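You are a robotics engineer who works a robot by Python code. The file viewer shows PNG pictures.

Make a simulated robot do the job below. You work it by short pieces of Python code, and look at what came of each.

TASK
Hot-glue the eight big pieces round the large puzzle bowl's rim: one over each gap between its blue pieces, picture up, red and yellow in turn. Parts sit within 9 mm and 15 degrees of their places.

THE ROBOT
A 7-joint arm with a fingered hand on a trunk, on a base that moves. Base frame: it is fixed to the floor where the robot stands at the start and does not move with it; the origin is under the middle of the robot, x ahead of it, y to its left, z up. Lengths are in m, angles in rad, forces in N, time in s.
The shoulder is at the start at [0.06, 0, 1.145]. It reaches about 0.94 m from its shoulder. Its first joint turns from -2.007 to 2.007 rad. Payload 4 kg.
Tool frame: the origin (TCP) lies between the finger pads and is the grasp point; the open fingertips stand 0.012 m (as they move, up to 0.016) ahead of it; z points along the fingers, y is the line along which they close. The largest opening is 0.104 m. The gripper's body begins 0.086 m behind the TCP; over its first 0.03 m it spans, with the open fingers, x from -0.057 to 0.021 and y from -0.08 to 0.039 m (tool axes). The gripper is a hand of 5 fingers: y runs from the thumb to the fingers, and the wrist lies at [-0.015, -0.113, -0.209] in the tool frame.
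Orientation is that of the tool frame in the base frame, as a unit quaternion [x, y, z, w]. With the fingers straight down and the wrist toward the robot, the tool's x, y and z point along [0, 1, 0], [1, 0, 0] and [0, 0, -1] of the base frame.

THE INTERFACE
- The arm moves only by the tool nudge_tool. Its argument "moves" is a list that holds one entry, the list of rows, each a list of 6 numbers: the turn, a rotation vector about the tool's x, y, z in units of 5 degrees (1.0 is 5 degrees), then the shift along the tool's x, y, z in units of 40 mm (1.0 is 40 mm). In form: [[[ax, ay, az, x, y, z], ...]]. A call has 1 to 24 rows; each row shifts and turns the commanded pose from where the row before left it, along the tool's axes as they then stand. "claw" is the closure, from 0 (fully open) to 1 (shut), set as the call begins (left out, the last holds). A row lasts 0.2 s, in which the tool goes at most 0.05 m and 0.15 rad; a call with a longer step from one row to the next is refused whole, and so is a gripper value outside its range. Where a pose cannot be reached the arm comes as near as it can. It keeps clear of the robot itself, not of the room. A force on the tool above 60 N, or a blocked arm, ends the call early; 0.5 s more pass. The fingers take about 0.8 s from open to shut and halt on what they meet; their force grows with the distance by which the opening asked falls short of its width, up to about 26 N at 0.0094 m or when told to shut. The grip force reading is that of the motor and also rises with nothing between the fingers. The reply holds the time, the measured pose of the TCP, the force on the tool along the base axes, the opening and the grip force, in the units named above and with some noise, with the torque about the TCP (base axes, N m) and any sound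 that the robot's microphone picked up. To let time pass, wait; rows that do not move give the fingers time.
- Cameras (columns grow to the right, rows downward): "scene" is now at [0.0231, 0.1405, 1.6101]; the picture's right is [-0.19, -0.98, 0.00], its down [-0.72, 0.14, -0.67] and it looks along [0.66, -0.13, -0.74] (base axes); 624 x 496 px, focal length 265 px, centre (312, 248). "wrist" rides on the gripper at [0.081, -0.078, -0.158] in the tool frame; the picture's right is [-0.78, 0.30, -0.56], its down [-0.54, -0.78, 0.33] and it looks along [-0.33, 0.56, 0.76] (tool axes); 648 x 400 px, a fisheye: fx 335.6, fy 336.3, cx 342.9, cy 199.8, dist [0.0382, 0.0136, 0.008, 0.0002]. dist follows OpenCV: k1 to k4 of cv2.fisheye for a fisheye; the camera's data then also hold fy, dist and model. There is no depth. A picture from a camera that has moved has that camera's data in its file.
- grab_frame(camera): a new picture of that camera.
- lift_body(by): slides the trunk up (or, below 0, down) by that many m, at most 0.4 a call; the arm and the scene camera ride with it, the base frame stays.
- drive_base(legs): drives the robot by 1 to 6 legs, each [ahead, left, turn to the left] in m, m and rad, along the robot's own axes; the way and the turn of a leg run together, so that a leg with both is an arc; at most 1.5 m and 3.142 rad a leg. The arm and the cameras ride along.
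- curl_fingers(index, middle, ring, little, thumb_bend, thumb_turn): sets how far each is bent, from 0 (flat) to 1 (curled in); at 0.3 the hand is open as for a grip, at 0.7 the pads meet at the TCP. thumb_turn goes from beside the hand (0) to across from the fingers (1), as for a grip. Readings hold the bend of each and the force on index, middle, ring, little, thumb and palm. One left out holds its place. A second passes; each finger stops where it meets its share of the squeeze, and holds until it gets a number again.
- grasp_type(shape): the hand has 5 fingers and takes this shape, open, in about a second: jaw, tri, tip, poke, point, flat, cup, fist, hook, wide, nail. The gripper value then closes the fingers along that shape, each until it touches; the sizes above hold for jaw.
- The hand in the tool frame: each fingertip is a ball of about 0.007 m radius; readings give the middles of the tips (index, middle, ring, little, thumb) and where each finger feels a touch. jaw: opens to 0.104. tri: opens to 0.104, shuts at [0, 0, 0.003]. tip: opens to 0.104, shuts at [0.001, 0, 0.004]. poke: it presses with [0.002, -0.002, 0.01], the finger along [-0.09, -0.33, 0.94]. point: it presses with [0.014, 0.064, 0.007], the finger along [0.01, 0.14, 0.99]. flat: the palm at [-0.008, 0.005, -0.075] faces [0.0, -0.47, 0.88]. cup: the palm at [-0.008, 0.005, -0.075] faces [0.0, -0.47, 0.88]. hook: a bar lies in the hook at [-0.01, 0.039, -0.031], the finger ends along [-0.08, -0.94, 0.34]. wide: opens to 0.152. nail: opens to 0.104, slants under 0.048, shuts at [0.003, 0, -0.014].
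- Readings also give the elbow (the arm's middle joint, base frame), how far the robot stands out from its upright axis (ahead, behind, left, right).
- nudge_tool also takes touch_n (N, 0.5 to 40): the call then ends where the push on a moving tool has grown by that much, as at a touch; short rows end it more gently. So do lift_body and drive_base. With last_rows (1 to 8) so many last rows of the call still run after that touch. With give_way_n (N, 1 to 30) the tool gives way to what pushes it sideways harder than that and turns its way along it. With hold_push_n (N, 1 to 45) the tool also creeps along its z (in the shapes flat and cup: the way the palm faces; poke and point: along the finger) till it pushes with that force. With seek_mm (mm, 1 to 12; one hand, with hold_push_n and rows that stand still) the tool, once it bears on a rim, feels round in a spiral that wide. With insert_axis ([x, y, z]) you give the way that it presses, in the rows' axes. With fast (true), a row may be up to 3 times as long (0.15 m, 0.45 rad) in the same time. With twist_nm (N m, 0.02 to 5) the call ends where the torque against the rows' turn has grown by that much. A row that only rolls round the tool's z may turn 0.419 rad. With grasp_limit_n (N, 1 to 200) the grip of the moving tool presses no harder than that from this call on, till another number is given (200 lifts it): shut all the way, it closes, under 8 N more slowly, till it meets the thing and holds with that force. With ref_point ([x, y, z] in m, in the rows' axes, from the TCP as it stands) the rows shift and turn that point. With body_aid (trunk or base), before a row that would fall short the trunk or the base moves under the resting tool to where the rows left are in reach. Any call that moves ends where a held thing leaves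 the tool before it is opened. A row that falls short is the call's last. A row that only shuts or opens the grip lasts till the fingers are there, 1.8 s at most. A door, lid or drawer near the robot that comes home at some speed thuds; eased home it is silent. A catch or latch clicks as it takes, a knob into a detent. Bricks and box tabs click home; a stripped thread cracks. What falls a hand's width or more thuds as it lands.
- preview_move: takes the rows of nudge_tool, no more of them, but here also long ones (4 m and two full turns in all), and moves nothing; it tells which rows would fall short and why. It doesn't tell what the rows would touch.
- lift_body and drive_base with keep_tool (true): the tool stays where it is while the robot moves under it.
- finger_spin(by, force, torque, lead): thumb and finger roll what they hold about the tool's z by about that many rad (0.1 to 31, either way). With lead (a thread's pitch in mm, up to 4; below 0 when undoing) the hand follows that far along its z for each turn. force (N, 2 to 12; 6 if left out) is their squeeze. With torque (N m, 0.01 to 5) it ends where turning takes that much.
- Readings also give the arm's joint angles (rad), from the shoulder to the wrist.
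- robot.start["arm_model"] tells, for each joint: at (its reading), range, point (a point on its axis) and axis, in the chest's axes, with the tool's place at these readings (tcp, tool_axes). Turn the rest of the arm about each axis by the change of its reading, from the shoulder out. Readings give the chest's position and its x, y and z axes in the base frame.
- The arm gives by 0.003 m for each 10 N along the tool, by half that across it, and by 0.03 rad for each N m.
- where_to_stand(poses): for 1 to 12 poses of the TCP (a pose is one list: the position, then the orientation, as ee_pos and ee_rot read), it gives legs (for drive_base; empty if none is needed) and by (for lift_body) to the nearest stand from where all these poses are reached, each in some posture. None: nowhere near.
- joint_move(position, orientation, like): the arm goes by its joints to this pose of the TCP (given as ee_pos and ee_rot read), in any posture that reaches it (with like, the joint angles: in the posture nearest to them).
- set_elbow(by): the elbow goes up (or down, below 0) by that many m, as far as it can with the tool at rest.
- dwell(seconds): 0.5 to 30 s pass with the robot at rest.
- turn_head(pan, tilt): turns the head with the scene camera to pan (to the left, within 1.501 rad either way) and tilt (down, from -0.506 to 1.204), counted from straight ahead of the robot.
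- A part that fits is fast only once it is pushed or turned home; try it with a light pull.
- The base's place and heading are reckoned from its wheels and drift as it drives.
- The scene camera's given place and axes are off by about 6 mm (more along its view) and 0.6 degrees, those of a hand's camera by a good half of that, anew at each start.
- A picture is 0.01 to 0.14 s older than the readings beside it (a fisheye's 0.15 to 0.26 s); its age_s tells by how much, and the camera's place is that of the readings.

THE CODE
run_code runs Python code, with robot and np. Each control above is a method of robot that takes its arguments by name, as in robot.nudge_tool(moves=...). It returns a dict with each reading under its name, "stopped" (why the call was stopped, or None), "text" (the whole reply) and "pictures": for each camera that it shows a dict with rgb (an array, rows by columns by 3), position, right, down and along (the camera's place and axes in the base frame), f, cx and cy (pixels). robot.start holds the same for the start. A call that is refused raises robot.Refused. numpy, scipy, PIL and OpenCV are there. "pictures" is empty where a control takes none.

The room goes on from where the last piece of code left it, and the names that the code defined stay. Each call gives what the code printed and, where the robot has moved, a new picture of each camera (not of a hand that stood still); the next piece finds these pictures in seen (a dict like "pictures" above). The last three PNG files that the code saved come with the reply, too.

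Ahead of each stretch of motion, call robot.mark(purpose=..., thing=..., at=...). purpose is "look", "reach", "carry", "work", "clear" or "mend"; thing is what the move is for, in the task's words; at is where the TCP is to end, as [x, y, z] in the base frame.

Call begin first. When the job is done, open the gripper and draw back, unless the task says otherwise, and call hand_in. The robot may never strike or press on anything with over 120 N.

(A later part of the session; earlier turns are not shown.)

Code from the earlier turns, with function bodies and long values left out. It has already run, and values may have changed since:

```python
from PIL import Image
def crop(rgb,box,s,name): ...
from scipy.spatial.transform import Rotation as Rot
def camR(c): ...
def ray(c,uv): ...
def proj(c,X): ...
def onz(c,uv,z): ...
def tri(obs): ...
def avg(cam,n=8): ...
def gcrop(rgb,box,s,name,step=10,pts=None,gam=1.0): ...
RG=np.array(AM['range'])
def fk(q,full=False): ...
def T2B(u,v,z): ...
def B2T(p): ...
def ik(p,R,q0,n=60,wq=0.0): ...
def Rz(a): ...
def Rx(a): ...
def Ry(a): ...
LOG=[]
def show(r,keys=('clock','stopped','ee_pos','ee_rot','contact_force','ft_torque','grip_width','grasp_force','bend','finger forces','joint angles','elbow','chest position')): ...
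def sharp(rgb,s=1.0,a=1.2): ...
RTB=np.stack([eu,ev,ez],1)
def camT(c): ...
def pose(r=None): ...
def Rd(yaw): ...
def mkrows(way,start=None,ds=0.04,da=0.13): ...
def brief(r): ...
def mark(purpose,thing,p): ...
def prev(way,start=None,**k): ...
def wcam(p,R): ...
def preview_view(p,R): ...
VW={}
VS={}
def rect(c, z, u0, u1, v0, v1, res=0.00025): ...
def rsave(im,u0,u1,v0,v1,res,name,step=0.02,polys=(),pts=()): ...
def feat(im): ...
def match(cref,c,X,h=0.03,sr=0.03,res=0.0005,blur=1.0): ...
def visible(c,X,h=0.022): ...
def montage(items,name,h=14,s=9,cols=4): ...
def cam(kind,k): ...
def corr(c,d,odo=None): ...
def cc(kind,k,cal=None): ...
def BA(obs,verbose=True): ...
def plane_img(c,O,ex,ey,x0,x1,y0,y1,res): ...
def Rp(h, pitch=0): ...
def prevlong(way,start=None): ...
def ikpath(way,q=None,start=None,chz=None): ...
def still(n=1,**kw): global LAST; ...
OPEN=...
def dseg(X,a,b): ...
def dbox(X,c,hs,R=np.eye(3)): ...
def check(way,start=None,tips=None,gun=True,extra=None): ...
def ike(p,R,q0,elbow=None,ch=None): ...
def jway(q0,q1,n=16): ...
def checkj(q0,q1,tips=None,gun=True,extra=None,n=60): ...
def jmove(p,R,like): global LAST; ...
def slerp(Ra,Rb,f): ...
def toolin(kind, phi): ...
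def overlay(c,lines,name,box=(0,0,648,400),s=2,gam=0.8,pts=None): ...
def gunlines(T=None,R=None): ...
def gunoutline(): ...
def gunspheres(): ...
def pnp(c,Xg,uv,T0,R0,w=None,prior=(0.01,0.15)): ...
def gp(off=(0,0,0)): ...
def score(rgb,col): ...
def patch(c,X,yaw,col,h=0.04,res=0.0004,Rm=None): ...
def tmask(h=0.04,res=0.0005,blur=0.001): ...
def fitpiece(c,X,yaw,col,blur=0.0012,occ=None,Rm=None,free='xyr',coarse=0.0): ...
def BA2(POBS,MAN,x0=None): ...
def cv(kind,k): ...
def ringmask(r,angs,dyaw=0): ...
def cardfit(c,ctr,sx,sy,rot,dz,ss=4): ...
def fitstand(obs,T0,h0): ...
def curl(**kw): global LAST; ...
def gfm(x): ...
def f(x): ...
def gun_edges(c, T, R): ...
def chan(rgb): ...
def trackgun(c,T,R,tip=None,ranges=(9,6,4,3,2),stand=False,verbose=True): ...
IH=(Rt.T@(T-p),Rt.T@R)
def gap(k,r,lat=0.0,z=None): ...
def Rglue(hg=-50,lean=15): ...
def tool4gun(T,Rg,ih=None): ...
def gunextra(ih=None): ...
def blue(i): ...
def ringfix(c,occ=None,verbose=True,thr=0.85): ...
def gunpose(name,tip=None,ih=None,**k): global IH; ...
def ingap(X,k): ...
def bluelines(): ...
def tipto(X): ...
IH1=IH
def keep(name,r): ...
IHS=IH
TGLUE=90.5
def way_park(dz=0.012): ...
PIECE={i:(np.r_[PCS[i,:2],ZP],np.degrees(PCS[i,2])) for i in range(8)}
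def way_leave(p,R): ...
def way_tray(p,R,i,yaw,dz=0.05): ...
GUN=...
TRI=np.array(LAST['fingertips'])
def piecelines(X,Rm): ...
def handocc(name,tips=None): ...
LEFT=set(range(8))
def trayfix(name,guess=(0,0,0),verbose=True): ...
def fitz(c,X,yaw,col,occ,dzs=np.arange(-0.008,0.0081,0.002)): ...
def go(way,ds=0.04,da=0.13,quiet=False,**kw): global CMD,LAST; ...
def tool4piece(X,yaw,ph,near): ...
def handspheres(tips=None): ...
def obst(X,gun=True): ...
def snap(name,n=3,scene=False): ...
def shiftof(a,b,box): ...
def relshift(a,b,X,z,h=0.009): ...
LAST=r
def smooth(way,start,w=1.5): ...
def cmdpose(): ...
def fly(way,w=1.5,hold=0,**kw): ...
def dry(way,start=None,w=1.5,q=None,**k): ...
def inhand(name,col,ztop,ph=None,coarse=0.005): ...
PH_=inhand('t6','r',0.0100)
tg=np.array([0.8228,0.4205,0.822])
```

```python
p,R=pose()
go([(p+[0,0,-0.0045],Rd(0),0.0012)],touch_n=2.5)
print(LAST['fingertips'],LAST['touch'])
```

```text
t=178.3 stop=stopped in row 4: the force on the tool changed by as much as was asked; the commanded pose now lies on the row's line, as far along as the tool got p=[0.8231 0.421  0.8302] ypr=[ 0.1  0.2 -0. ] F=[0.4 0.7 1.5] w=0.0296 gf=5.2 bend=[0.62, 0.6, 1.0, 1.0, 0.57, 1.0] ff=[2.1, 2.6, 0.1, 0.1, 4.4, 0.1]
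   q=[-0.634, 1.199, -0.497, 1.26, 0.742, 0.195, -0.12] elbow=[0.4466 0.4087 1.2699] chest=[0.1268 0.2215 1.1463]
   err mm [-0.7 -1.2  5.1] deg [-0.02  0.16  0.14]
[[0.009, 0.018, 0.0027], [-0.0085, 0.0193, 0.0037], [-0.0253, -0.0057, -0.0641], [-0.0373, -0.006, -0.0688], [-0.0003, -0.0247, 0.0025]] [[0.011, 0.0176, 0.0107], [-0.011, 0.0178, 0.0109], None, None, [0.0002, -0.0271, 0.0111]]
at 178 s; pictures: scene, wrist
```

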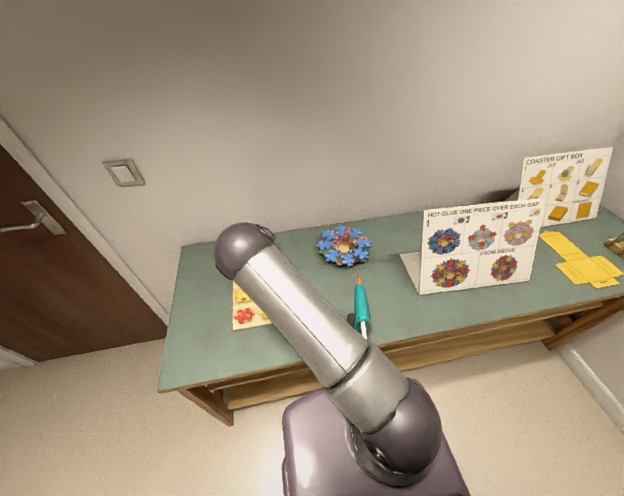

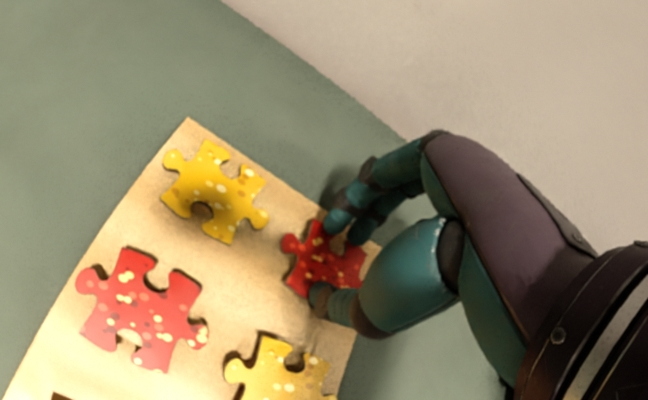

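```python
for r in LOG:
    if 'ee_pos' not in r: continue
    if r['clock']<70: continue
    p,R=pose(r)
    print(r['clock'],r.get('shape'),p.round(3),'F',(RTB.T@np.array(r['contact_force'])).round(1),'w',r['grip_width'],'gf',r['grasp_force'],r['bend'],r['finger forces'],'S' if r['stopped'] else '')
```

```text
71.0 jaw [0.499 0.099 1.059] F [0.6 0.3 1.1] w 0.0958 gf 0.1 [0.32, 0.32, 0.32, 0.33, 0.34, 0.97] [0.0, 0.0, 0.0, 0.0, 0.1, 0.0] 
73.9 jaw [0.489 0.101 0.886] F [0.9 0.1 0.3] w 0.0966 gf 0.1 [0.32, 0.31, 0.3, 0.3, 0.34, 0.97] [0.0, 0.0, 0.0, 0.0, 0.0, 0.0] 
75.9 jaw [0.487 0.162 0.87 ] F [-0.1 -0.2  0.7] w 0.0957 gf 0.1 [0.3, 0.31, 0.3, 0.3, 0.34, 0.97] [0.0, 0.0, 0.0, 0.0, 0.0, 0.1] 
79.5 fingers [0.487 0.162 0.87 ] F [1.6 0.  0.5] w 0.0562 gf 14.2 [0.31, 0.52, 0.58, 0.3, 0.72, 0.98] [3.5, 4.9, 7.3, 0.1, 12.9, 0.1] 
80.5 fingers [0.486 0.162 0.87 ] F [0.6 0.2 1.7] w 0.0681 gf 13.5 [0.23, 0.52, 0.58, 0.3, 0.71, 0.98] [0.0, 5.7, 8.1, 0.0, 13.3, 0.1] 
81.7 fingers [0.487 0.162 0.9  ] F [-0.3  0.1 -4.1] w 0.0666 gf 14.8 [0.23, 0.53, 0.61, 0.3, 0.71, 0.97] [0.0, 9.9, 6.3, 0.0, 12.5, 0.0] 
86.6 fingers [0.827 0.179 0.992] F [ 0.1  0.5 -3.7] w 0.0648 gf 13.9 [0.23, 0.52, 0.61, 0.3, 0.73, 0.97] [0.0, 9.1, 7.7, 0.1, 11.8, 0.0] 
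87.7 fingers [0.82  0.19  0.978] F [ 0.5 -0.5 -3.2] w 0.0648 gf 14.6 [0.23, 0.52, 0.61, 0.3, 0.73, 0.97] [0.0, 9.2, 7.7, 0.1, 11.6, 0.1] 
88.6 fingers [0.819 0.19  0.978] F [-0.1  0.3 -3.9] w 0.0529 gf 17.4 [0.34, 0.53, 0.62, 0.3, 0.72, 0.97] [7.5, 6.6, 6.0, 0.0, 14.2, 0.0] 
89.5 fingers [0.819 0.19  0.978] F [ 0.1  0.8 -3.9] w 0.0514 gf 17.6 [0.35, 0.53, 0.62, 0.3, 0.72, 0.98] [8.2, 6.3, 6.0, 0.0, 14.6, 0.0] 
90.8 jaw [0.82  0.189 0.971] F [-0.  -0.2 -3.4] w 0.0278 gf 26.2 [0.37, 0.52, 0.55, 0.54, 0.74, 0.99] [13.7, 15.3, 0.5, 0.2, 25.7, 0.0] 
92.0 jaw [0.82  0.189 0.971] F [-0.4  0.3 -4. ] w 0.0276 gf 12.5 [0.36, 0.53, 0.55, 0.54, 0.73, 0.98] [9.9, 9.1, 0.1, 0.1, 15.1, 0.0] 
93.1 jaw [0.816 0.203 0.967] F [ 0.9 -0.5 -3.7] w 0.0274 gf 9.7 [0.35, 0.53, 0.55, 0.54, 0.74, 0.98] [8.4, 7.8, 0.0, 0.8, 12.5, 0.0] 
94.3 jaw [0.815 0.203 0.966] F [-0.9 -0.2 -3.5] w 0.0267 gf 26.4 [0.37, 0.52, 0.56, 0.54, 0.75, 0.97] [14.8, 13.9, 0.0, 0.5, 24.9, 0.0] 
95.5 jaw [0.815 0.203 0.966] F [-0.2 -0.8 -3.8] w 0.027 gf 10.2 [0.35, 0.52, 0.55, 0.53, 0.73, 0.99] [8.2, 8.3, 0.0, 1.8, 13.3, 0.1] 
99.7 jaw [0.477 0.158 0.882] F [-0.2  0.4 -3.4] w 0.0265 gf 10.6 [0.36, 0.53, 0.55, 0.53, 0.72, 0.98] [7.1, 6.4, 0.0, 1.0, 12.9, 0.1] 
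101.5 jaw [0.481 0.158 0.869] F [-0.1 -0.2 -2.3] w 0.0272 gf 9.9 [0.36, 0.53, 0.55, 0.54, 0.71, 0.98] [6.9, 6.7, 0.0, 0.1, 13.5, 0.0] S
102.3 tri [0.481 0.158 0.869] F [-0.3 -0.4 -0.1] w 0.0987 gf 0.0 [0.31, 0.32, 0.94, 0.93, 0.33, 0.97] [0.0, 0.0, 0.0, 0.0, 0.0, 0.0] 
104.6 tri [0.497 0.089 0.884] F [ 0.   0.3 -0.6] w 0.098 gf 0.0 [0.31, 0.3, 0.95, 0.96, 0.33, 0.97] [0.1, 0.1, 0.1, 0.1, 0.1, 0.0] 
110.5 tri [0.811 0.419 0.845] F [ 0.1 -0.2  1. ] w 0.0602 gf 0.2 [0.47, 0.47, 0.95, 0.96, 0.47, 1.0] [0.0, 0.0, 0.0, 0.0, 0.0, 0.0] 
111.7 tri [0.819 0.416 0.82 ] F [ 0.3  0.1 -0.3] w 0.0549 gf 0.1 [0.49, 0.49, 0.95, 0.96, 0.49, 1.0] [0.1, 0.0, 0.0, 0.1, 0.1, 0.0] 
113.0 tri [0.819 0.417 0.82 ] F [-0.2  0.  -0.4] w 0.0394 gf 7.9 [0.57, 0.54, 0.96, 0.98, 0.54, 1.0] [2.3, 4.2, 0.0, 0.0, 6.9, 0.0] 
117.2 tri [0.896 0.12  0.86 ] F [-0.6 -0.8 -0.6] w 0.0384 gf 8.0 [0.58, 0.55, 1.0, 1.0, 0.55, 1.0] [3.4, 4.8, 0.0, 0.0, 8.8, 0.0] 
119.0 tri [0.894 0.12  0.851] F [ 0.  -0.5  0.9] w 0.0386 gf 7.9 [0.58, 0.55, 1.0, 1.0, 0.55, 1.0] [3.2, 5.5, 0.0, 0.0, 9.2, 0.0] S
121.1 tri [0.895 0.121 0.861] F [-0.   0.1  1. ] w 0.0571 gf 0.0 [0.48, 0.48, 0.95, 0.96, 0.48, 1.0] [0.0, 0.1, 0.0, 0.0, 0.1, 0.1] 
122.2 tri [0.895 0.121 0.861] F [ 0.  -0.1 -0.6] w 0.01 gf 3.7 [0.67, 0.67, 0.95, 0.96, 0.65, 1.0] [0.0, 0.0, 0.0, 0.0, 0.0, 0.0] 
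124.3 tri [0.896 0.122 0.853] F [0.1 0.  1.8] w 0.0074 gf 0.0 [0.67, 0.67, 0.95, 0.96, 0.67, 1.0] [1.5, 0.0, 0.0, 0.1, 0.0, 0.0] S
125.1 tri [0.895 0.122 0.853] F [ 1.3 -0.5  2.3] w 0.0073 gf 0.0 [0.67, 0.67, 0.95, 0.96, 0.67, 1.0] [2.1, 0.0, 0.0, 0.0, 0.1, 0.0] 
133.1 tri [0.895 0.122 0.853] F [ 0.3 -1.3  2. ] w 0.0083 gf 0.1 [0.67, 0.67, 0.95, 0.96, 0.67, 1.0] [0.6, 1.2, 0.1, 0.0, 0.0, 0.0] 
134.7 tri [0.892 0.12  0.852] F [0.2 0.1 1.2] w 0.0083 gf 0.0 [0.67, 0.68, 0.95, 0.96, 0.67, 1.0] [0.0, 0.5, 0.0, 0.0, 1.6, 0.1] 
135.8 tri [0.894 0.122 0.864] F [-0.  -0.3  0.7] w 0.0578 gf 0.1 [0.48, 0.48, 0.95, 0.96, 0.47, 1.0] [0.1, 0.1, 0.0, 0.1, 0.0, 0.0] 
165.8 tri [0.894 0.122 0.864] F [ 0.2 -0.6 -0.2] w 0.0571 gf 0.0 [0.48, 0.48, 0.95, 0.96, 0.48, 1.0] [0.0, 0.0, 0.0, 0.0, 0.1, 0.1] 
167.2 tri [0.9   0.126 0.851] F [ 0.3 -0.6 -0.4] w 0.0571 gf 0.0 [0.48, 0.48, 0.95, 0.96, 0.48, 1.0] [0.0, 0.0, 0.0, 0.0, 0.0, 0.1] 
168.6 tri [0.898 0.125 0.852] F [0.7 0.1 2.7] w 0.0306 gf 6.0 [0.62, 0.59, 0.97, 0.98, 0.57, 1.0] [1.7, 3.4, 0.0, 0.0, 5.2, 0.0] 
170.2 tri [0.894 0.125 0.852] F [ 0.7 -1.   3. ] w 0.0302 gf 6.5 [0.62, 0.59, 1.0, 1.0, 0.56, 1.0] [2.9, 3.3, 0.0, 0.0, 5.5, 0.1] 
171.2 tri [0.893 0.125 0.862] F [-0.2  0.  -0.1] w 0.0294 gf 4.2 [0.62, 0.59, 1.0, 1.0, 0.56, 1.0] [1.5, 2.0, 0.0, 0.0, 3.8, 0.0] 
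172.8 tri [0.85  0.15  0.887] F [-0.3 -0.7  0.2] w 0.029 gf 4.5 [0.62, 0.6, 1.0, 1.0, 0.57, 1.0] [1.3, 1.8, 0.1, 0.1, 3.9, 0.0] 
175.7 tri [0.821 0.417 0.839] F [ 0.1  1.1 -0.8] w 0.0294 gf 4.0 [0.62, 0.6, 1.0, 1.0, 0.57, 1.0] [1.4, 1.5, 0.0, 0.1, 3.6, 0.0] 
177.1 tri [0.824 0.422 0.83 ] F [ 0.2 -0.1  0.3] w 0.0297 gf 4.7 [0.62, 0.6, 1.0, 1.0, 0.57, 1.0] [1.3, 2.0, 0.0, 0.0, 3.8, 0.0] S
178.3 tri [0.823 0.421 0.83 ] F [0.4 0.7 1.5] w 0.0296 gf 5.2 [0.62, 0.6, 1.0, 1.0, 0.57, 1.0] [2.1, 2.6, 0.1, 0.1, 4.4, 0.1] S
at 178 s; pictures: none, as the robot has not moved
```

```python
p,R=pose()
tg=np.array([0.8225,0.4205,0.855])
mark('clear','red piece',tg)
fly([(tg,Rd(0),0.012)],hold=2,claw=0.45)
print(LAST['fingertips'])
snap('c2',2)
LEFT.add(1); PIECE[1]=(np.array([0.8155,0.4210,0.8159]),90.0)
d,ob=trayfix('c2')
overlay(cv('W','c2'),sum([piecelines(r[0],Rz(r[1])) for r in ob.values()],[]),'a.png')
```

```text
t=180.7 stop=None p=[0.8217 0.4209 0.8523] ypr=[0.1 0.1 0.1] F=[-0.1 -0.   0. ] w=0.0573 gf=0.0 bend=[0.48, 0.48, 0.95, 0.96, 0.48, 1.0] ff=[0.0, 0.0, 0.0, 0.1, 0.0, 0.0]
   q=[-0.649, 1.15, -0.52, 1.286, 0.728, 0.225, -0.113] elbow=[0.4375 0.411  1.2872] chest=[0.1268 0.2214 1.1464]
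   err mm [-0.8  0.4 -2.7] deg [0.07 0.09 0.14]
   rows 6  took 2.4
[[0.0089, 0.0361, 0.0037], [-0.0086, 0.0359, 0.0037], [-0.0247, -0.0063, -0.0548], [-0.0357, -0.0079, -0.0618], [-0.0001, -0.0373, 0.0029]]
{0: ([2.6, -1.9], np.float64(0.4), np.float64(0.93)), 1: ([4.2, -4.3], np.float64(-0.9), np.float64(0.92)), 2: ([1.7, -2.1], np.float64(0.5), np.float64(0.82)), 3: ([2.9, -1.2], np.float64(-2.1), np.float64(0.8))} offset [ 2.2366 -1.8484  1.1943] rms 1.63
Traceback (most recent call last):
  File "code97", line 10, in <module>
    overlay(cv('W','c2'),sum([piecelines(r[0],Rz(r[1])) for r in ob.values()],[]),'a.png')
                         ~~~^^^^^^^^^^^^^^^^^^^^^^^^^^^^^^^^^^^^^^^^^^^^^^^^^^^^^
ValueError: operands could not be broadcast together with shapes (0,) (93,3)
at 181 s; pictures: scene, wrist
```

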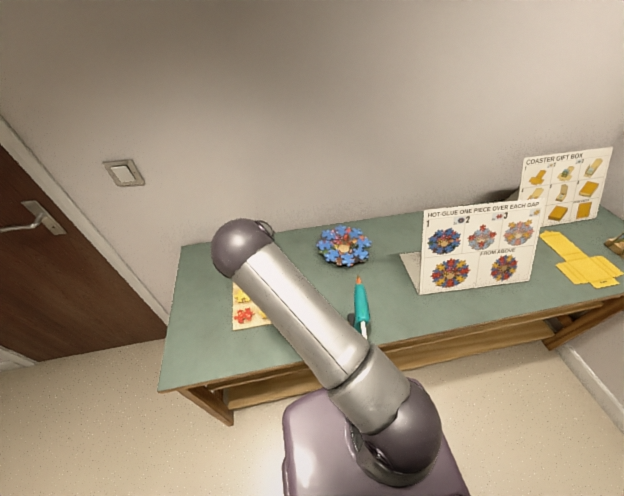

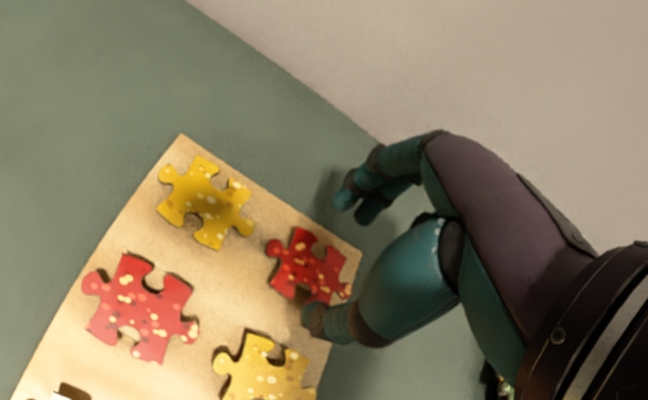

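```python
PIECE[1]=(np.array([0.8166,0.4188,0.8159]),89.1)   # in the same (camera) terms as the other entries
Ppre,Rg_=gp((0.010,-0.065,0.018))
p,R=pose()
def way_togun(p,R,Ppre,Rg_):
    return [(p+[-0.03,-0.03,0.07],R,0.04),((0.63,0.20,1.05),slerp(R,Rg_,0.35),0.055),((Ppre[0]+0.04,Ppre[1]-0.01,1.03),slerp(R,Rg_,0.8),0.05),(Ppre+[0.0,-0.005,0.06],Rg_,0.04),(Ppre,Rg_,0.025)]
w=way_togun(p,R,Ppre,Rg_)
print(Ppre)
TRIO=TRI.copy(); print(TRI,OPEN)
q1=dry(w,tips=TRI)
```

```text
[0.4619 0.0888 0.888 ]
[[ 0.0086  0.0563  0.0026]
 [-0.009   0.0587  0.0037]
 [-0.0251 -0.0072 -0.0551]
 [-0.0358 -0.0081 -0.0615]
 [ 0.0005 -0.0596  0.0013]] [[0.0054, 0.0582, 0.0028], [-0.0113, 0.0585, 0.0044], [-0.0283, 0.0589, 0.0], [-0.0424, 0.0572, -0.0194], [-0.0006, -0.0587, 0.0018]]
rows 17 {} ik err 0.0001 max dq/s [2.4 0.9 2.  0.9 0.7 1.  0.9] q end [ 1.9   1.51  0.71  1.9   0.48  0.9  -1.37] elbow [ 0.07 -0.11  1.17]
at 181 s; pictures: none, as the robot has not moved
```

```python
for r in LOG:
    if 'ee_pos' in r and 70<r['clock']<120: print(r['clock'],pose(r)[0].round(3),Rot.from_matrix(pose(r)[1]).as_rotvec().round(2),r['joint angles'],(RTB.T@np.array(r['elbow'])).round(2),r['chest position'][2])
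print(RG)
print(prevlong(w))
ikpath(w)
```

```text
71.0 [0.499 0.099 1.059] [-0.78 -2.79 -0.36] [1.375, 0.559, 0.787, 1.861, 0.443, 1.225, -1.763] [0.22 0.04 1.44] 1.1476
73.9 [0.489 0.101 0.886] [-1.23 -1.58 -1.16] [1.421, 1.372, 0.469, 1.698, 0.71, 1.222, -1.471] [ 0.23 -0.12  1.22] 1.147
75.9 [0.487 0.162 0.87 ] [-1.23 -1.58 -1.17] [1.419, 1.435, 0.494, 1.824, 0.744, 1.065, -1.592] [ 0.23 -0.12  1.19] 1.147
79.5 [0.487 0.162 0.87 ] [-1.23 -1.58 -1.18] [1.419, 1.438, 0.496, 1.822, 0.744, 1.07, -1.595] [ 0.24 -0.13  1.19] 1.147
80.5 [0.486 0.162 0.87 ] [-1.23 -1.59 -1.17] [1.417, 1.436, 0.497, 1.824, 0.742, 1.066, -1.597] [ 0.24 -0.12  1.19] 1.147
81.7 [0.487 0.162 0.9  ] [-1.24 -1.58 -1.16] [1.422, 1.347, 0.511, 1.885, 0.775, 1.07, -1.571] [ 0.23 -0.12  1.23] 1.1474
86.6 [0.827 0.179 0.992] [-1.39  0.47 -1.25] [0.836, 1.147, 0.805, 1.796, 2.751, 0.538, -1.025] [ 0.4  -0.02  1.29] 1.1456
87.7 [0.82  0.19  0.978] [-1.39  0.47 -1.25] [0.812, 1.171, 0.782, 1.813, 2.754, 0.588, -1.035] [ 0.41 -0.01  1.28] 1.1456
88.6 [0.819 0.19  0.978] [-1.39  0.47 -1.25] [0.812, 1.171, 0.78, 1.813, 2.754, 0.588, -1.035] [ 0.41 -0.01  1.28] 1.1456
89.5 [0.819 0.19  0.978] [-1.39  0.47 -1.25] [0.812, 1.171, 0.78, 1.813, 2.754, 0.588, -1.035] [ 0.41 -0.01  1.28] 1.1456
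90.8 [0.82  0.189 0.971] [-1.39  0.47 -1.25] [0.808, 1.187, 0.773, 1.806, 2.744, 0.597, -1.033] [ 0.41 -0.01  1.28] 1.1456
92.0 [0.82  0.189 0.971] [-1.39  0.47 -1.25] [0.808, 1.187, 0.773, 1.806, 2.744, 0.597, -1.035] [ 0.41 -0.01  1.28] 1.1456
93.1 [0.816 0.203 0.967] [-1.39  0.47 -1.25] [0.777, 1.183, 0.759, 1.827, 2.777, 0.635, -1.047] [ 0.42 -0.01  1.28] 1.1456
94.3 [0.815 0.203 0.966] [-1.39  0.47 -1.25] [0.777, 1.183, 0.759, 1.827, 2.777, 0.635, -1.047] [ 0.42 -0.01  1.28] 1.1456
95.5 [0.815 0.203 0.966] [-1.39  0.47 -1.25] [0.777, 1.183, 0.759, 1.827, 2.777, 0.635, -1.047] [ 0.42 -0.01  1.28] 1.1456
99.7 [0.477 0.158 0.882] [-1.09 -1.49 -1.29] [1.248, 1.438, 0.3, 1.751, 0.918, 1.381, -1.674] [ 0.29 -0.11  1.2 ] 1.146
101.5 [0.481 0.158 0.869] [-1.14 -1.53 -1.29] [1.26, 1.443, 0.305, 1.761, 0.937, 1.326, -1.73] [ 0.29 -0.11  1.19] 1.1459
102.3 [0.481 0.158 0.869] [-1.14 -1.53 -1.29] [1.258, 1.443, 0.305, 1.761, 0.937, 1.326, -1.731] [ 0.29 -0.11  1.19] 1.146
104.6 [0.497 0.089 0.884] [-1.14 -1.53 -1.29] [1.276, 1.407, 0.3, 1.592, 0.901, 1.459, -1.567] [ 0.28 -0.11  1.2 ] 1.146
110.5 [0.811 0.419 0.845] [-2.24 -2.2   0.02] [-0.688, 1.169, -0.56, 1.311, 0.805, 0.222, -0.138] [0.43 0.42 1.29] 1.1471
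111.7 [0.819 0.416 0.82 ] [2.26 2.18 0.  ] [-0.663, 1.223, -0.536, 1.278, 0.817, 0.18, -0.127] [0.45 0.42 1.27] 1.1471
113.0 [0.819 0.417 0.82 ] [2.26 2.18 0.  ] [-0.661, 1.223, -0.536, 1.276, 0.817, 0.18, -0.127] [0.45 0.42 1.27] 1.1471
117.2 [0.896 0.12  0.86 ] [-3.13 -0.28 -0.01] [-0.267, 1.62, -1.302, 0.518, 0.728, 1.171, 1.337] [0.52 0.31 1.13] 1.1485
119.0 [0.894 0.12  0.851] [-3.13 -0.27  0.  ] [-0.25, 1.637, -1.299, 0.48, 0.721, 1.19, 1.361] [0.52 0.3  1.13] 1.1485
[[-1.9548  1.9548]
 [-0.3142  2.7053]
 [-2.5656  2.5656]
 [ 0.0349  2.6529]
 [-2.8623  2.8623]
 [-2.0071  2.0071]
 [-3.002   3.002 ]]
every row is in reach
[0.7917 0.3909 0.9223] q [-0.66  0.94 -0.53  1.47  0.69  0.25 -0.18] err 0.0 elbow [0.41 0.39 1.35] wrist [0.68 0.38 1.13]
[0.63 0.2  1.05] q [ 1.31  0.56  1.14  2.12  0.59  0.17 -0.79] err 0.0001 elbow [0.23 0.04 1.44] wrist [0.5  0.1  1.22]
[0.5019 0.0788 1.03  ] q [ 1.89  0.99  0.99  2.09  0.68  0.8  -1.22] err 0.0001 elbow [ 0.09 -0.06  1.34] wrist [ 0.35 -0.09  1.1 ]
[0.4619 0.0838 0.948 ] q [ 1.91  1.33  0.76  1.99  0.58  0.93 -1.34] err 0.0 elbow [ 0.07 -0.1   1.23] wrist [ 0.31 -0.1   0.97]
[0.4619 0.0888 0.888 ] q [ 1.87  1.49  0.68  1.9   0.53  0.91 -1.41] err 0.0 elbow [ 0.08 -0.12  1.17] wrist [ 0.31 -0.09  0.91]
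at 181 s; pictures: scene, wrist
```

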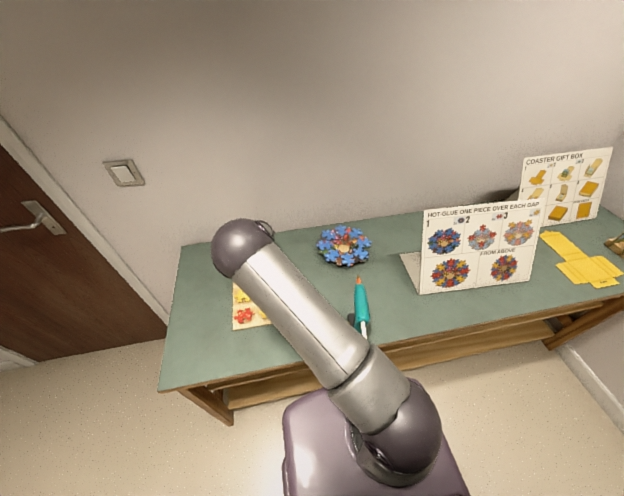

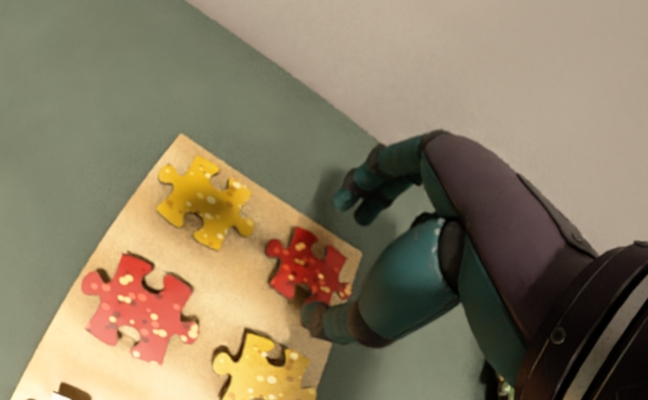

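```python
def clear_of(way,start,tips=None,gun=True,extra=None,w=1.5):
    S=handspheres(tips)
    if extra is not None: S=np.vstack([S,extra])
    path=smooth(way,start,w); out=[]
    for p_,R_ in path:
        X=p_+S[:,:3]@R_.T; d=obst(X,gun); out.append({k:(v-S[:,3]).min() for k,v in d.items()})
    for k in out[0]: print('  ',k,[int(round(o[k]*1000)) for o in out])
p,R=pose()
w=[(p+[-0.02,-0.04,0.045],R,0.04),((0.73,0.17,0.94),slerp(R,Rg_,0.15),0.06),((0.64,0.05,0.95),slerp(R,Rg_,0.45),0.05),((0.52,0.035,0.92),slerp(R,Rg_,0.9),0.05),(Ppre,Rg_,0.03)]
q1=dry(w,tips=TRI); clear_of(w,(p,R),tips=TRI); ikpath(w); print(prevlong(w))
```

```text
rows 17 {'gun': (0.027, 20, 8)} ik err 0.0 max dq/s [1.7 0.6 1.4 0.6 0.4 0.7 0.8] q end [ 1.93  1.54  0.74  1.9   0.42  0.88 -1.32] elbow [ 0.06 -0.11  1.16]
   table [50, 74, 92, 103, 114, 124, 130, 131, 133, 129, 121, 112, 103, 89, 75, 62, 56]
   tray [37, 58, 80, 113, 159, 208, 250, 287, 320, 336, 337, 339, 342, 336, 323, 306, 300]
   wall [113, 124, 140, 158, 176, 195, 219, 248, 277, 307, 338, 370, 400, 424, 444, 462, 468]
   card [457, 433, 389, 330, 272, 219, 169, 123, 84, 64, 65, 72, 83, 99, 119, 136, 143]
   bowl [169, 162, 134, 93, 72, 80, 86, 90, 93, 97, 105, 120, 140, 153, 164, 176, 181]
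   gun [269, 255, 224, 179, 139, 100, 57, 28, 41, 60, 62, 70, 77, 70, 53, 44, 41]
[0.8017 0.3809 0.8973] q [-0.59  0.99 -0.47  1.44  0.7   0.21 -0.21] err 0.0 elbow [0.43 0.38 1.34] wrist [0.69 0.37 1.11]
[0.73 0.17 0.94] q [ 0.63  0.76  0.52  1.8   0.46  0.04 -0.74] err 0.0 elbow [0.38 0.07 1.4 ] wrist [0.61 0.12 1.14]
[0.64 0.05 0.95] q [ 1.44  1.06  0.96  1.82  0.35  0.37 -1.01] err 0.0001 elbow [ 0.22 -0.09  1.32] wrist [ 0.5  -0.07  1.1 ]
[0.52  0.035 0.92 ] q [ 1.83  1.45  0.9   1.78  0.37  0.83 -1.14] err 0.0 elbow [ 0.09 -0.12  1.19] wrist [ 0.37 -0.14  0.97]
[0.4619 0.0888 0.888 ] q [ 1.93  1.53  0.73  1.9   0.44  0.88 -1.33] err 0.0 elbow [ 0.06 -0.11  1.16] wrist [ 0.31 -0.09  0.91]
every row is in reach
at 181 s; pictures: scene, wrist
```

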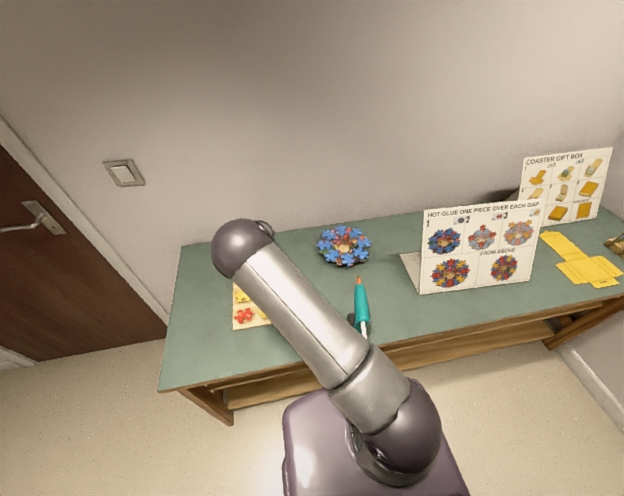

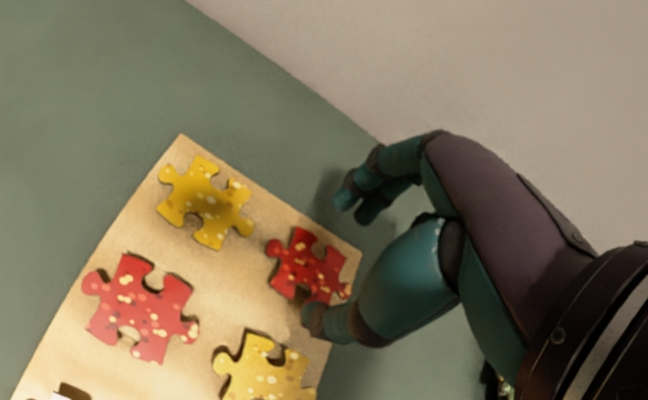

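```python
w=[(p+[-0.02,-0.04,0.045],R,0.035),((0.735,0.17,0.97),slerp(R,Rg_,0.15),0.046,0.14),((0.645,0.05,0.985),slerp(R,Rg_,0.45),0.046,0.14),((0.52,0.03,0.935),slerp(R,Rg_,0.9),0.044,0.14),(Ppre,Rg_,0.025)]
q1=dry(w,tips=TRI); clear_of(w,(p,R),tips=TRI)
mark('reach','glue gun',Ppre)
fly(w,claw=0,grasp_limit_n=10)
snap('c3',3,scene=True)
c=cv('W','c3')
overlay(c,gunlines(),'a.png')
```

```text
rows 20 {} ik err 0.0002 max dq/s [1.5 0.5 1.  0.5 0.2 0.7 0.7] q end [ 1.89  1.5   0.69  1.9   0.51  0.91 -1.39] elbow [ 0.08 -0.11  1.17]
   table [49, 71, 91, 105, 120, 134, 148, 158, 162, 166, 166, 158, 145, 133, 121, 105, 90, 75, 62, 56]
   tray [36, 56, 76, 101, 134, 172, 212, 251, 285, 317, 343, 350, 348, 349, 352, 346, 334, 320, 305, 300]
   wall [112, 122, 134, 147, 160, 173, 185, 203, 229, 256, 283, 312, 341, 370, 398, 419, 435, 450, 463, 468]
   card [458, 438, 406, 362, 318, 276, 234, 189, 146, 108, 76, 68, 70, 76, 85, 97, 111, 125, 138, 143]
   bowl [169, 164, 148, 118, 96, 91, 103, 114, 120, 125, 128, 126, 128, 136, 149, 158, 163, 170, 178, 181]
   gun [269, 259, 239, 209, 178, 151, 115, 82, 52, 43, 60, 66, 65, 71, 78, 78, 62, 49, 43, 41]
t=185.8 stop=None p=[0.461  0.0886 0.887 ] ypr=[-11.  -10.8  74.8] F=[-0.7  0.5 -0.8] w=0.0984 gf=0.0 bend=[0.3, 0.3, 0.95, 0.96, 0.34, 0.98] ff=[0.0, 0.1, 0.0, 0.0, 0.0, 0.0]
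   q=[1.759, 1.412, 0.564, 1.897, 0.712, 0.995, -1.552] elbow=[ 0.1202 -0.122   1.2005] chest=[0.1247 0.2176 1.1454]
   err mm [-0.8 -0.2 -1. ] deg [ 0.03 -0.14 -0.22]
   rows 20  took 5.1
at 186 s; pictures: scene, wrist, a.png
```

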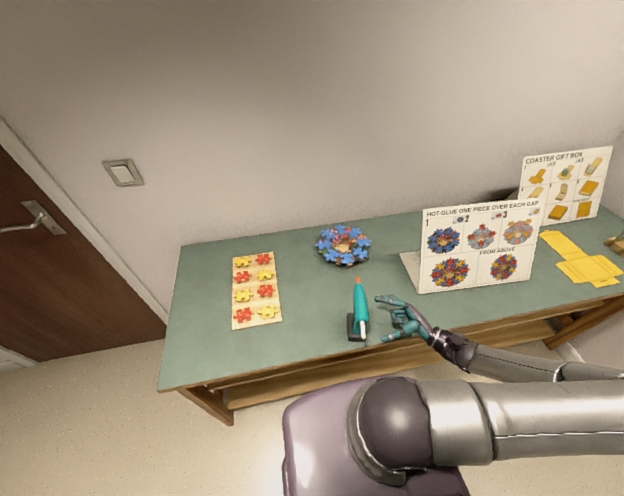

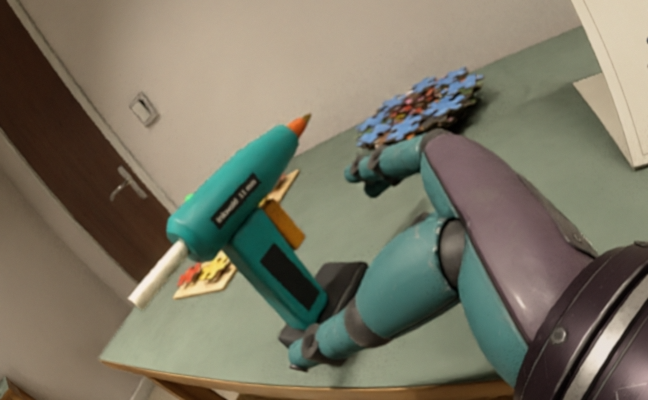

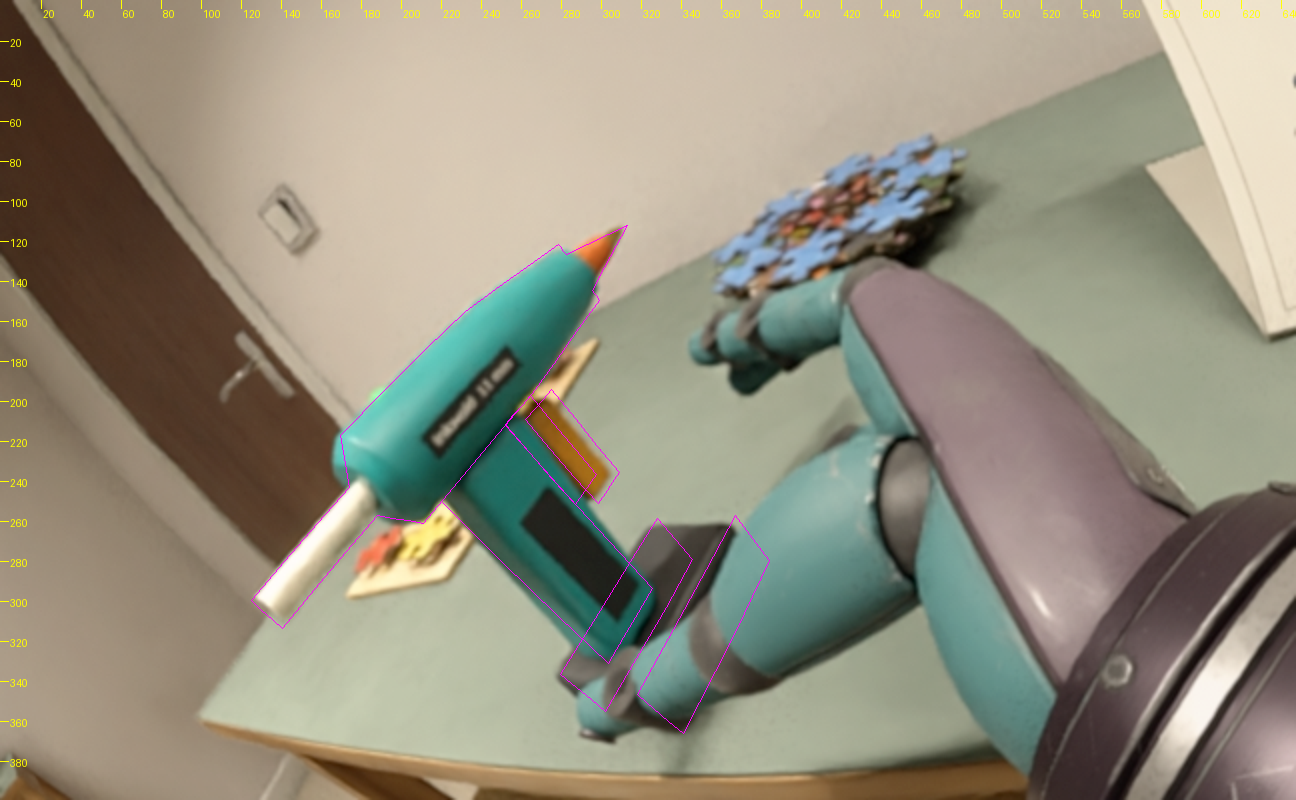

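```python
T,Rg,_=trackgun(c,GUN['tip'],GUN['R'],tip=np.array([310.5,113.5]),ranges=(5,4,3,2),stand=True)
hd=np.degrees(np.arctan2(Rg[1,0],Rg[0,0])); print(T,hd)
GUN={'tip':np.r_[T[:2],0.9395],'R':Rz(hd)}
Pg_,Rg_=gp((0.007,0,0))
print(Pg_)
# fingertips in gun frame at grasp
print(((Pg_+TRI@Rg_.T-GUN['tip'])@GUN['R']).round(4))
w=[(gp((0.008,-0.03,0.008))[0],Rg_,0.02),(Pg_,Rg_,0.012)]
clear_of(w,pose(),tips=TRI)
print(IH, IH1, IHS if 'IHS' in globals() else None, TGLUE)
```

```text
track [0.592  0.1283 0.9395] [-13.7  -0.    0. ] n 104 / 104 med 0.24 inl 0.93
[0.592  0.1283 0.9395] -13.655605101723776
[0.4764 0.1571 0.8695]
[[-0.0655  0.0082 -0.0521]
 [-0.0598  0.0049 -0.0686]
 [-0.1214 -0.0592 -0.0808]
 [-0.1203 -0.0682 -0.0895]
 [-0.1778 -0.0008 -0.0808]]
   table [54, 49, 45, 41, 38, 37]
   tray [293, 274, 256, 243, 232, 228]
   wall [468, 464, 460, 457, 455, 454]
   card [146, 154, 164, 172, 179, 182]
   bowl [180, 174, 171, 169, 168, 167]
   gun [40, 29, 20, 15, 11, 10]
(array([ 0.0366,  0.1446, -0.0058]), array([[-0.2466,  0.1329,  0.96  ],
       [ 0.9688,  0.0069,  0.2479],
       [ 0.0263,  0.9911, -0.1304]])) (array([ 0.0257,  0.1496, -0.004 ]), array([[-0.3379,  0.1182,  0.9337],
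       [ 0.941 ,  0.0209,  0.3378],
       [ 0.0204,  0.9928, -0.1183]])) (array([ 0.0348,  0.1493, -0.0016]), array([[-0.2553,  0.0899,  0.9627],
       [ 0.9666,  0.0028,  0.2561],
       [ 0.0203,  0.9959, -0.0876]])) 90.5
at 186 s; pictures: none, as the robot has not moved
```

```python
mark('reach','glue gun',Pg_)
fly(w,claw=0)
print(LAST['fingertips'])
if not LAST['stopped'] and max(LAST['finger forces'])<0.5:
    still(1,claw=1,grasp_limit_n=10); print(LAST['fingertips'],LAST['touch'])
snap('c4',3)
c=cv('W','c4'); overlay(c,gunlines(),'a.png')
```

```text
t=187.3 stop=None p=[0.476  0.1583 0.8697] ypr=[-11.  -10.8  74.8] F=[ 0.4  0.3 -0.2] w=0.0984 gf=0.0 bend=[0.3, 0.3, 0.95, 0.96, 0.34, 0.98] ff=[0.0, 0.0, 0.1, 0.0, 0.0, 0.0]
   q=[1.749, 1.538, 0.592, 2.005, 0.757, 0.801, -1.693] elbow=[ 0.1204 -0.1259  1.1574] chest=[0.1248 0.2178 1.1454]
   err mm [-0.3  1.1  0.2] deg [ 0.03 -0.14 -0.24]
   rows 6  took 1.5
[[0.009, 0.0587, 0.0033], [-0.0079, 0.0595, 0.0044], [-0.0247, -0.0063, -0.0548], [-0.0357, -0.0079, -0.0618], [-0.0004, -0.0587, 0.0021]]
t=189.8 stop=None p=[0.476  0.158  0.8696] ypr=[-11.  -10.8  74.8] F=[-0.3  0.1  0.6] w=0.0503 gf=0.0 bend=[0.44, 0.58, 0.95, 0.96, 0.5, 1.0] ff=[0.1, 0.2, 0.0, 0.0, 0.0, 0.0]
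   q=[1.749, 1.536, 0.592, 2.005, 0.757, 0.799, -1.693] elbow=[ 0.1204 -0.1259  1.1574] chest=[0.1248 0.2178 1.1454]
Traceback (most recent call last):
  File "code103", line 6, in <module>
    still(1,claw=1,grasp_limit_n=10); print(LAST['fingertips'],LAST['touch'])
                                                               ~~~~^^^^^^^^^
KeyError: 'touch'
at 190 s; pictures: scene, wrist
```

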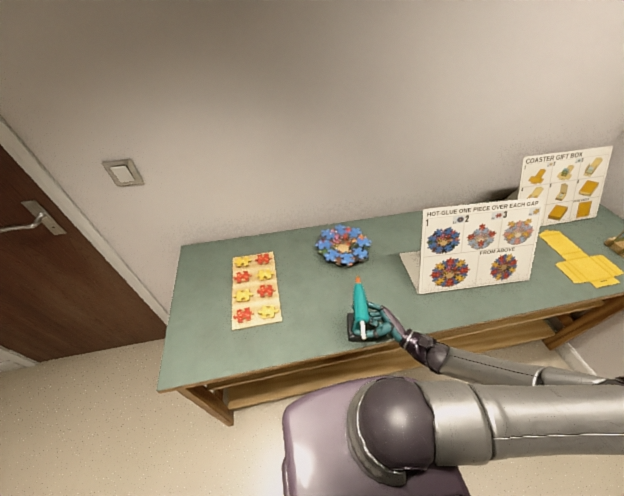

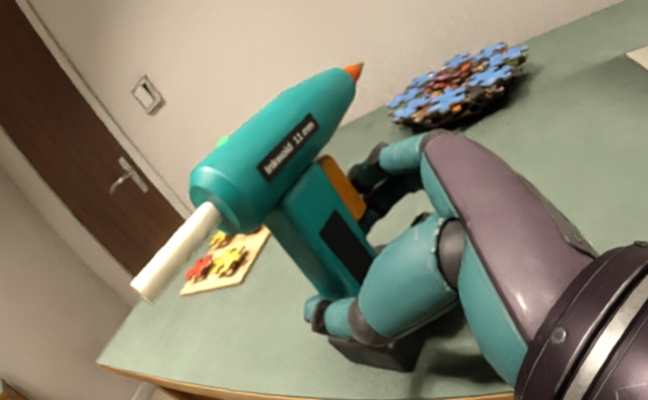

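```python
still(3,claw=1,grasp_limit_n=10); print(LAST['fingertips'],LAST.get('touch'))
snap('c4',3)
c=cv('W','c4'); overlay(c,gunlines(),'a.png')
```

```text
t=191.4 stop=None p=[0.4762 0.1581 0.8695] ypr=[-11.  -10.8  74.8] F=[ 0.2 -0.1  0.7] w=0.0378 gf=7.2 bend=[0.48, 0.66, 0.99, 1.0, 0.54, 1.0] ff=[3.2, 7.4, 0.0, 0.0, 9.7, 0.1]
   q=[1.747, 1.536, 0.592, 2.005, 0.757, 0.799, -1.691] elbow=[ 0.1204 -0.1259  1.1574] chest=[0.1249 0.2177 1.1455]
[[0.0083, 0.0358, 0.0043], [-0.0086, 0.0119, 0.005], [-0.0252, -0.0075, -0.0602], [-0.0356, -0.0085, -0.0671], [-0.0001, -0.0325, 0.0035]] [[0.0085, 0.0319, -0.0012], [-0.0079, 0.0069, 0.004], None, None, [-0.0005, -0.0265, 0.0035]]
at 191 s; pictures: scene, wrist, a.png
```

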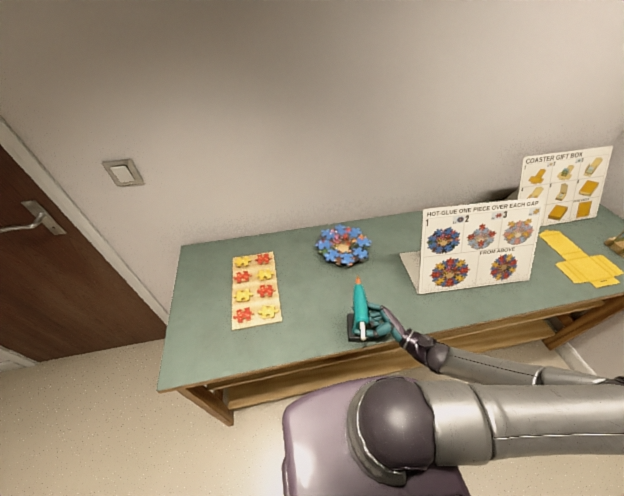

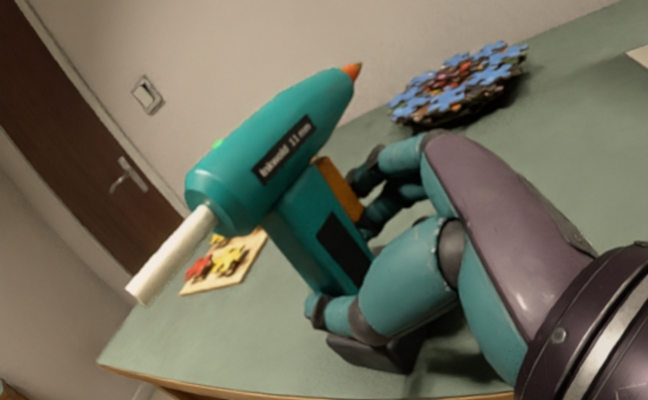

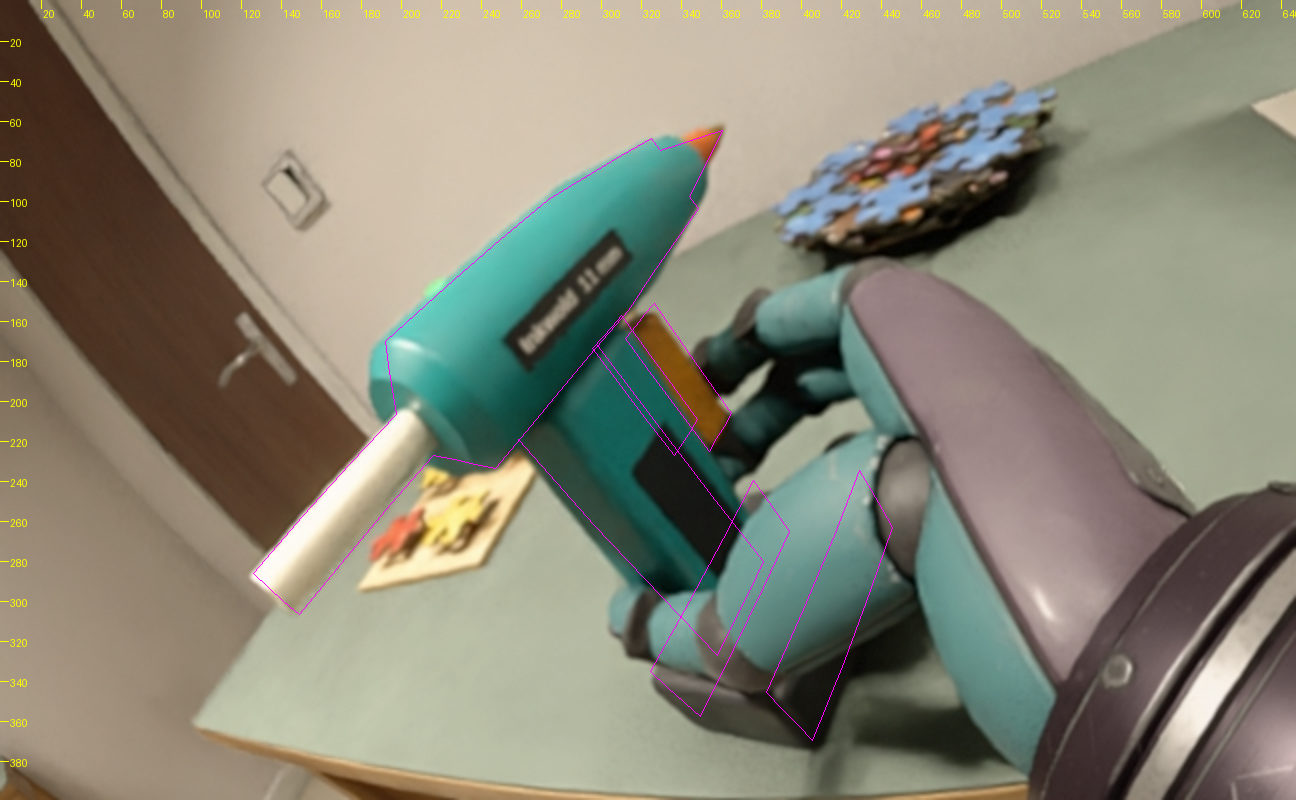

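```python
for r in LOG:
    if 'ee_pos' in r and (79<r['clock']<102 or r['clock']>189): print(r['clock'],r['finger forces'],np.array(r['fingertips'])[[0,1,4]].tolist(),'\n       ',[r['touch'][i] for i in (0,1,4)] if 'touch' in r else None)
p,R=pose()
IH=(R.T@(GUN['tip']-p),R.T@GUN['R'])
T,Rg=gunpose('c4',tip=(361,62),ranges=(5,4,3,2))
print(IH)
print(((np.array(LAST['fingertips'])-IH[0])@IH[1]).round(4))
```

```text
79.5 [3.5, 4.9, 7.3, 0.1, 12.9, 0.1] [[0.0059, 0.0587, 0.0034], [-0.0124, 0.0283, 0.0067], [0.0071, -0.0128, 0.005]] 
        [[0.0086, 0.0502, -0.0087], [-0.0107, 0.0242, 0.0056], [0.0048, -0.0079, 0.0053]]
80.5 [0.0, 5.7, 8.1, 0.0, 13.3, 0.1] [[0.0071, 0.0699, -0.0029], [-0.012, 0.0284, 0.0055], [0.007, -0.0121, 0.0035]] 
        [None, [-0.01, 0.0236, 0.0064], [0.0065, -0.0076, 0.0047]]
81.7 [0.0, 9.9, 6.3, 0.0, 12.5, 0.0] [[0.0071, 0.0699, -0.0029], [-0.0128, 0.0267, 0.0059], [0.0098, -0.0109, 0.0037]] 
        [None, [-0.0113, 0.0234, 0.0065], [0.0076, -0.007, 0.0049]]
86.6 [0.0, 9.1, 7.7, 0.1, 11.8, 0.0] [[0.0071, 0.0699, -0.0029], [-0.0129, 0.0294, 0.0079], [0.0093, -0.0091, 0.0042]] 
        [None, [-0.0113, 0.0253, 0.0069], [0.0085, -0.0042, 0.0035]]
87.7 [0.0, 9.2, 7.7, 0.1, 11.6, 0.1] [[0.0071, 0.0699, -0.0029], [-0.0129, 0.0294, 0.0079], [0.0093, -0.0091, 0.0042]] 
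        [None, [-0.0109, 0.0249, 0.0054], [0.0084, -0.0056, 0.0042]]
88.6 [7.5, 6.6, 6.0, 0.0, 14.2, 0.0] [[0.007, 0.0557, 0.0021], [-0.0118, 0.0271, 0.0059], [0.0092, -0.0118, 0.0049]] 
        [[0.0098, 0.0505, -0.0063], [-0.0101, 0.0227, 0.0056], [0.0079, -0.0082, 0.005]]
89.5 [8.2, 6.3, 6.0, 0.0, 14.6, 0.0] [[0.0069, 0.0537, 0.0024], [-0.0118, 0.0271, 0.0059], [0.0094, -0.0123, 0.0044]] 
        [[0.009, 0.0505, -0.0027], [-0.0095, 0.0216, 0.0055], [0.0072, -0.0069, 0.0053]]
90.8 [13.7, 15.3, 0.5, 0.2, 25.7, 0.0] [[0.0062, 0.0512, 0.0029], [-0.0116, 0.0304, 0.0058], [0.0059, -0.0103, 0.004]] 
        [[0.0077, 0.0464, 0.0008], [-0.0107, 0.0261, 0.0058], [0.004, -0.0051, 0.0039]]
92.0 [9.9, 9.1, 0.1, 0.1, 15.1, 0.0] [[0.0044, 0.0515, 0.0028], [-0.0131, 0.0274, 0.0054], [0.0072, -0.0107, 0.0042]] 
        [[0.0071, 0.0481, -0.0017], [-0.0109, 0.0233, 0.0065], [0.0062, -0.0074, 0.0048]]
93.1 [8.4, 7.8, 0.0, 0.8, 12.5, 0.0] [[0.0055, 0.0527, 0.0033], [-0.0117, 0.0274, 0.0059], [0.007, -0.0115, 0.0049]] 
        [[0.0081, 0.048, -0.0006], [-0.0108, 0.0241, 0.005], [0.0056, -0.0073, 0.0049]]
94.3 [14.8, 13.9, 0.0, 0.5, 24.9, 0.0] [[0.0063, 0.0507, 0.003], [-0.0119, 0.029, 0.0055], [0.0093, -0.0084, 0.0045]] 
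        [[0.0065, 0.047, 0.0002], [-0.0109, 0.0254, 0.0059], [0.0077, -0.0051, 0.0038]]
95.5 [8.2, 8.3, 0.0, 1.8, 13.3, 0.1] [[0.0067, 0.053, 0.0028], [-0.0137, 0.0291, 0.0061], [0.0059, -0.0116, 0.005]] 
        [[0.0075, 0.0485, -0.0013], [-0.0111, 0.0243, 0.0053], [0.0056, -0.0074, 0.0051]]
99.7 [7.1, 6.4, 0.0, 1.0, 12.9, 0.1] [[0.0056, 0.0524, 0.0025], [-0.0132, 0.0286, 0.0048], [0.0081, -0.0121, 0.0058]] 
        [[0.0067, 0.0482, 0.0013], [-0.0113, 0.0222, 0.0059], [0.0054, -0.0072, 0.0047]]
101.5 [6.9, 6.7, 0.0, 0.1, 13.5, 0.0] [[0.0061, 0.0536, 0.003], [-0.0132, 0.0286, 0.0048], [0.0081, -0.0121, 0.0058]] 
        [[0.0077, 0.0477, 0.0014], [-0.0112, 0.0226, 0.0062], [0.0061, -0.0065, 0.0054]]
189.8 [0.1, 0.2, 0.0, 0.0, 0.0, 0.0] [[0.0088, 0.0402, 0.0039], [-0.0081, 0.0212, 0.0042], [0.0006, -0.0347, 0.0023]] 
        None
191.4 [3.2, 7.4, 0.0, 0.0, 9.7, 0.1] [[0.0083, 0.0358, 0.0043], [-0.0086, 0.0119, 0.005], [-0.0001, -0.0325, 0.0035]] 
        [[0.0085, 0.0319, -0.0012], [-0.0079, 0.0069, 0.004], [-0.0005, -0.0265, 0.0035]]
track [0.5887 0.1261 0.9412] [-13.9  -0.2   0.3] n 90 / 104 med 0.23 inl 0.96
(array([ 0.045 ,  0.1269, -0.0212]), array([[-0.1889,  0.2585,  0.9474],
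       [ 0.982 ,  0.0517,  0.1817],
       [-0.002 ,  0.9646, -0.2636]]))
[[-0.0826  0.0104 -0.058 ]
 [-0.1029  0.0055 -0.0786]
 [-0.1187 -0.0627 -0.0806]
 [-0.1177 -0.0721 -0.0889]
 [-0.1481  0.0039 -0.0782]]
at 191 s; pictures: none, as the robot has not moved
```

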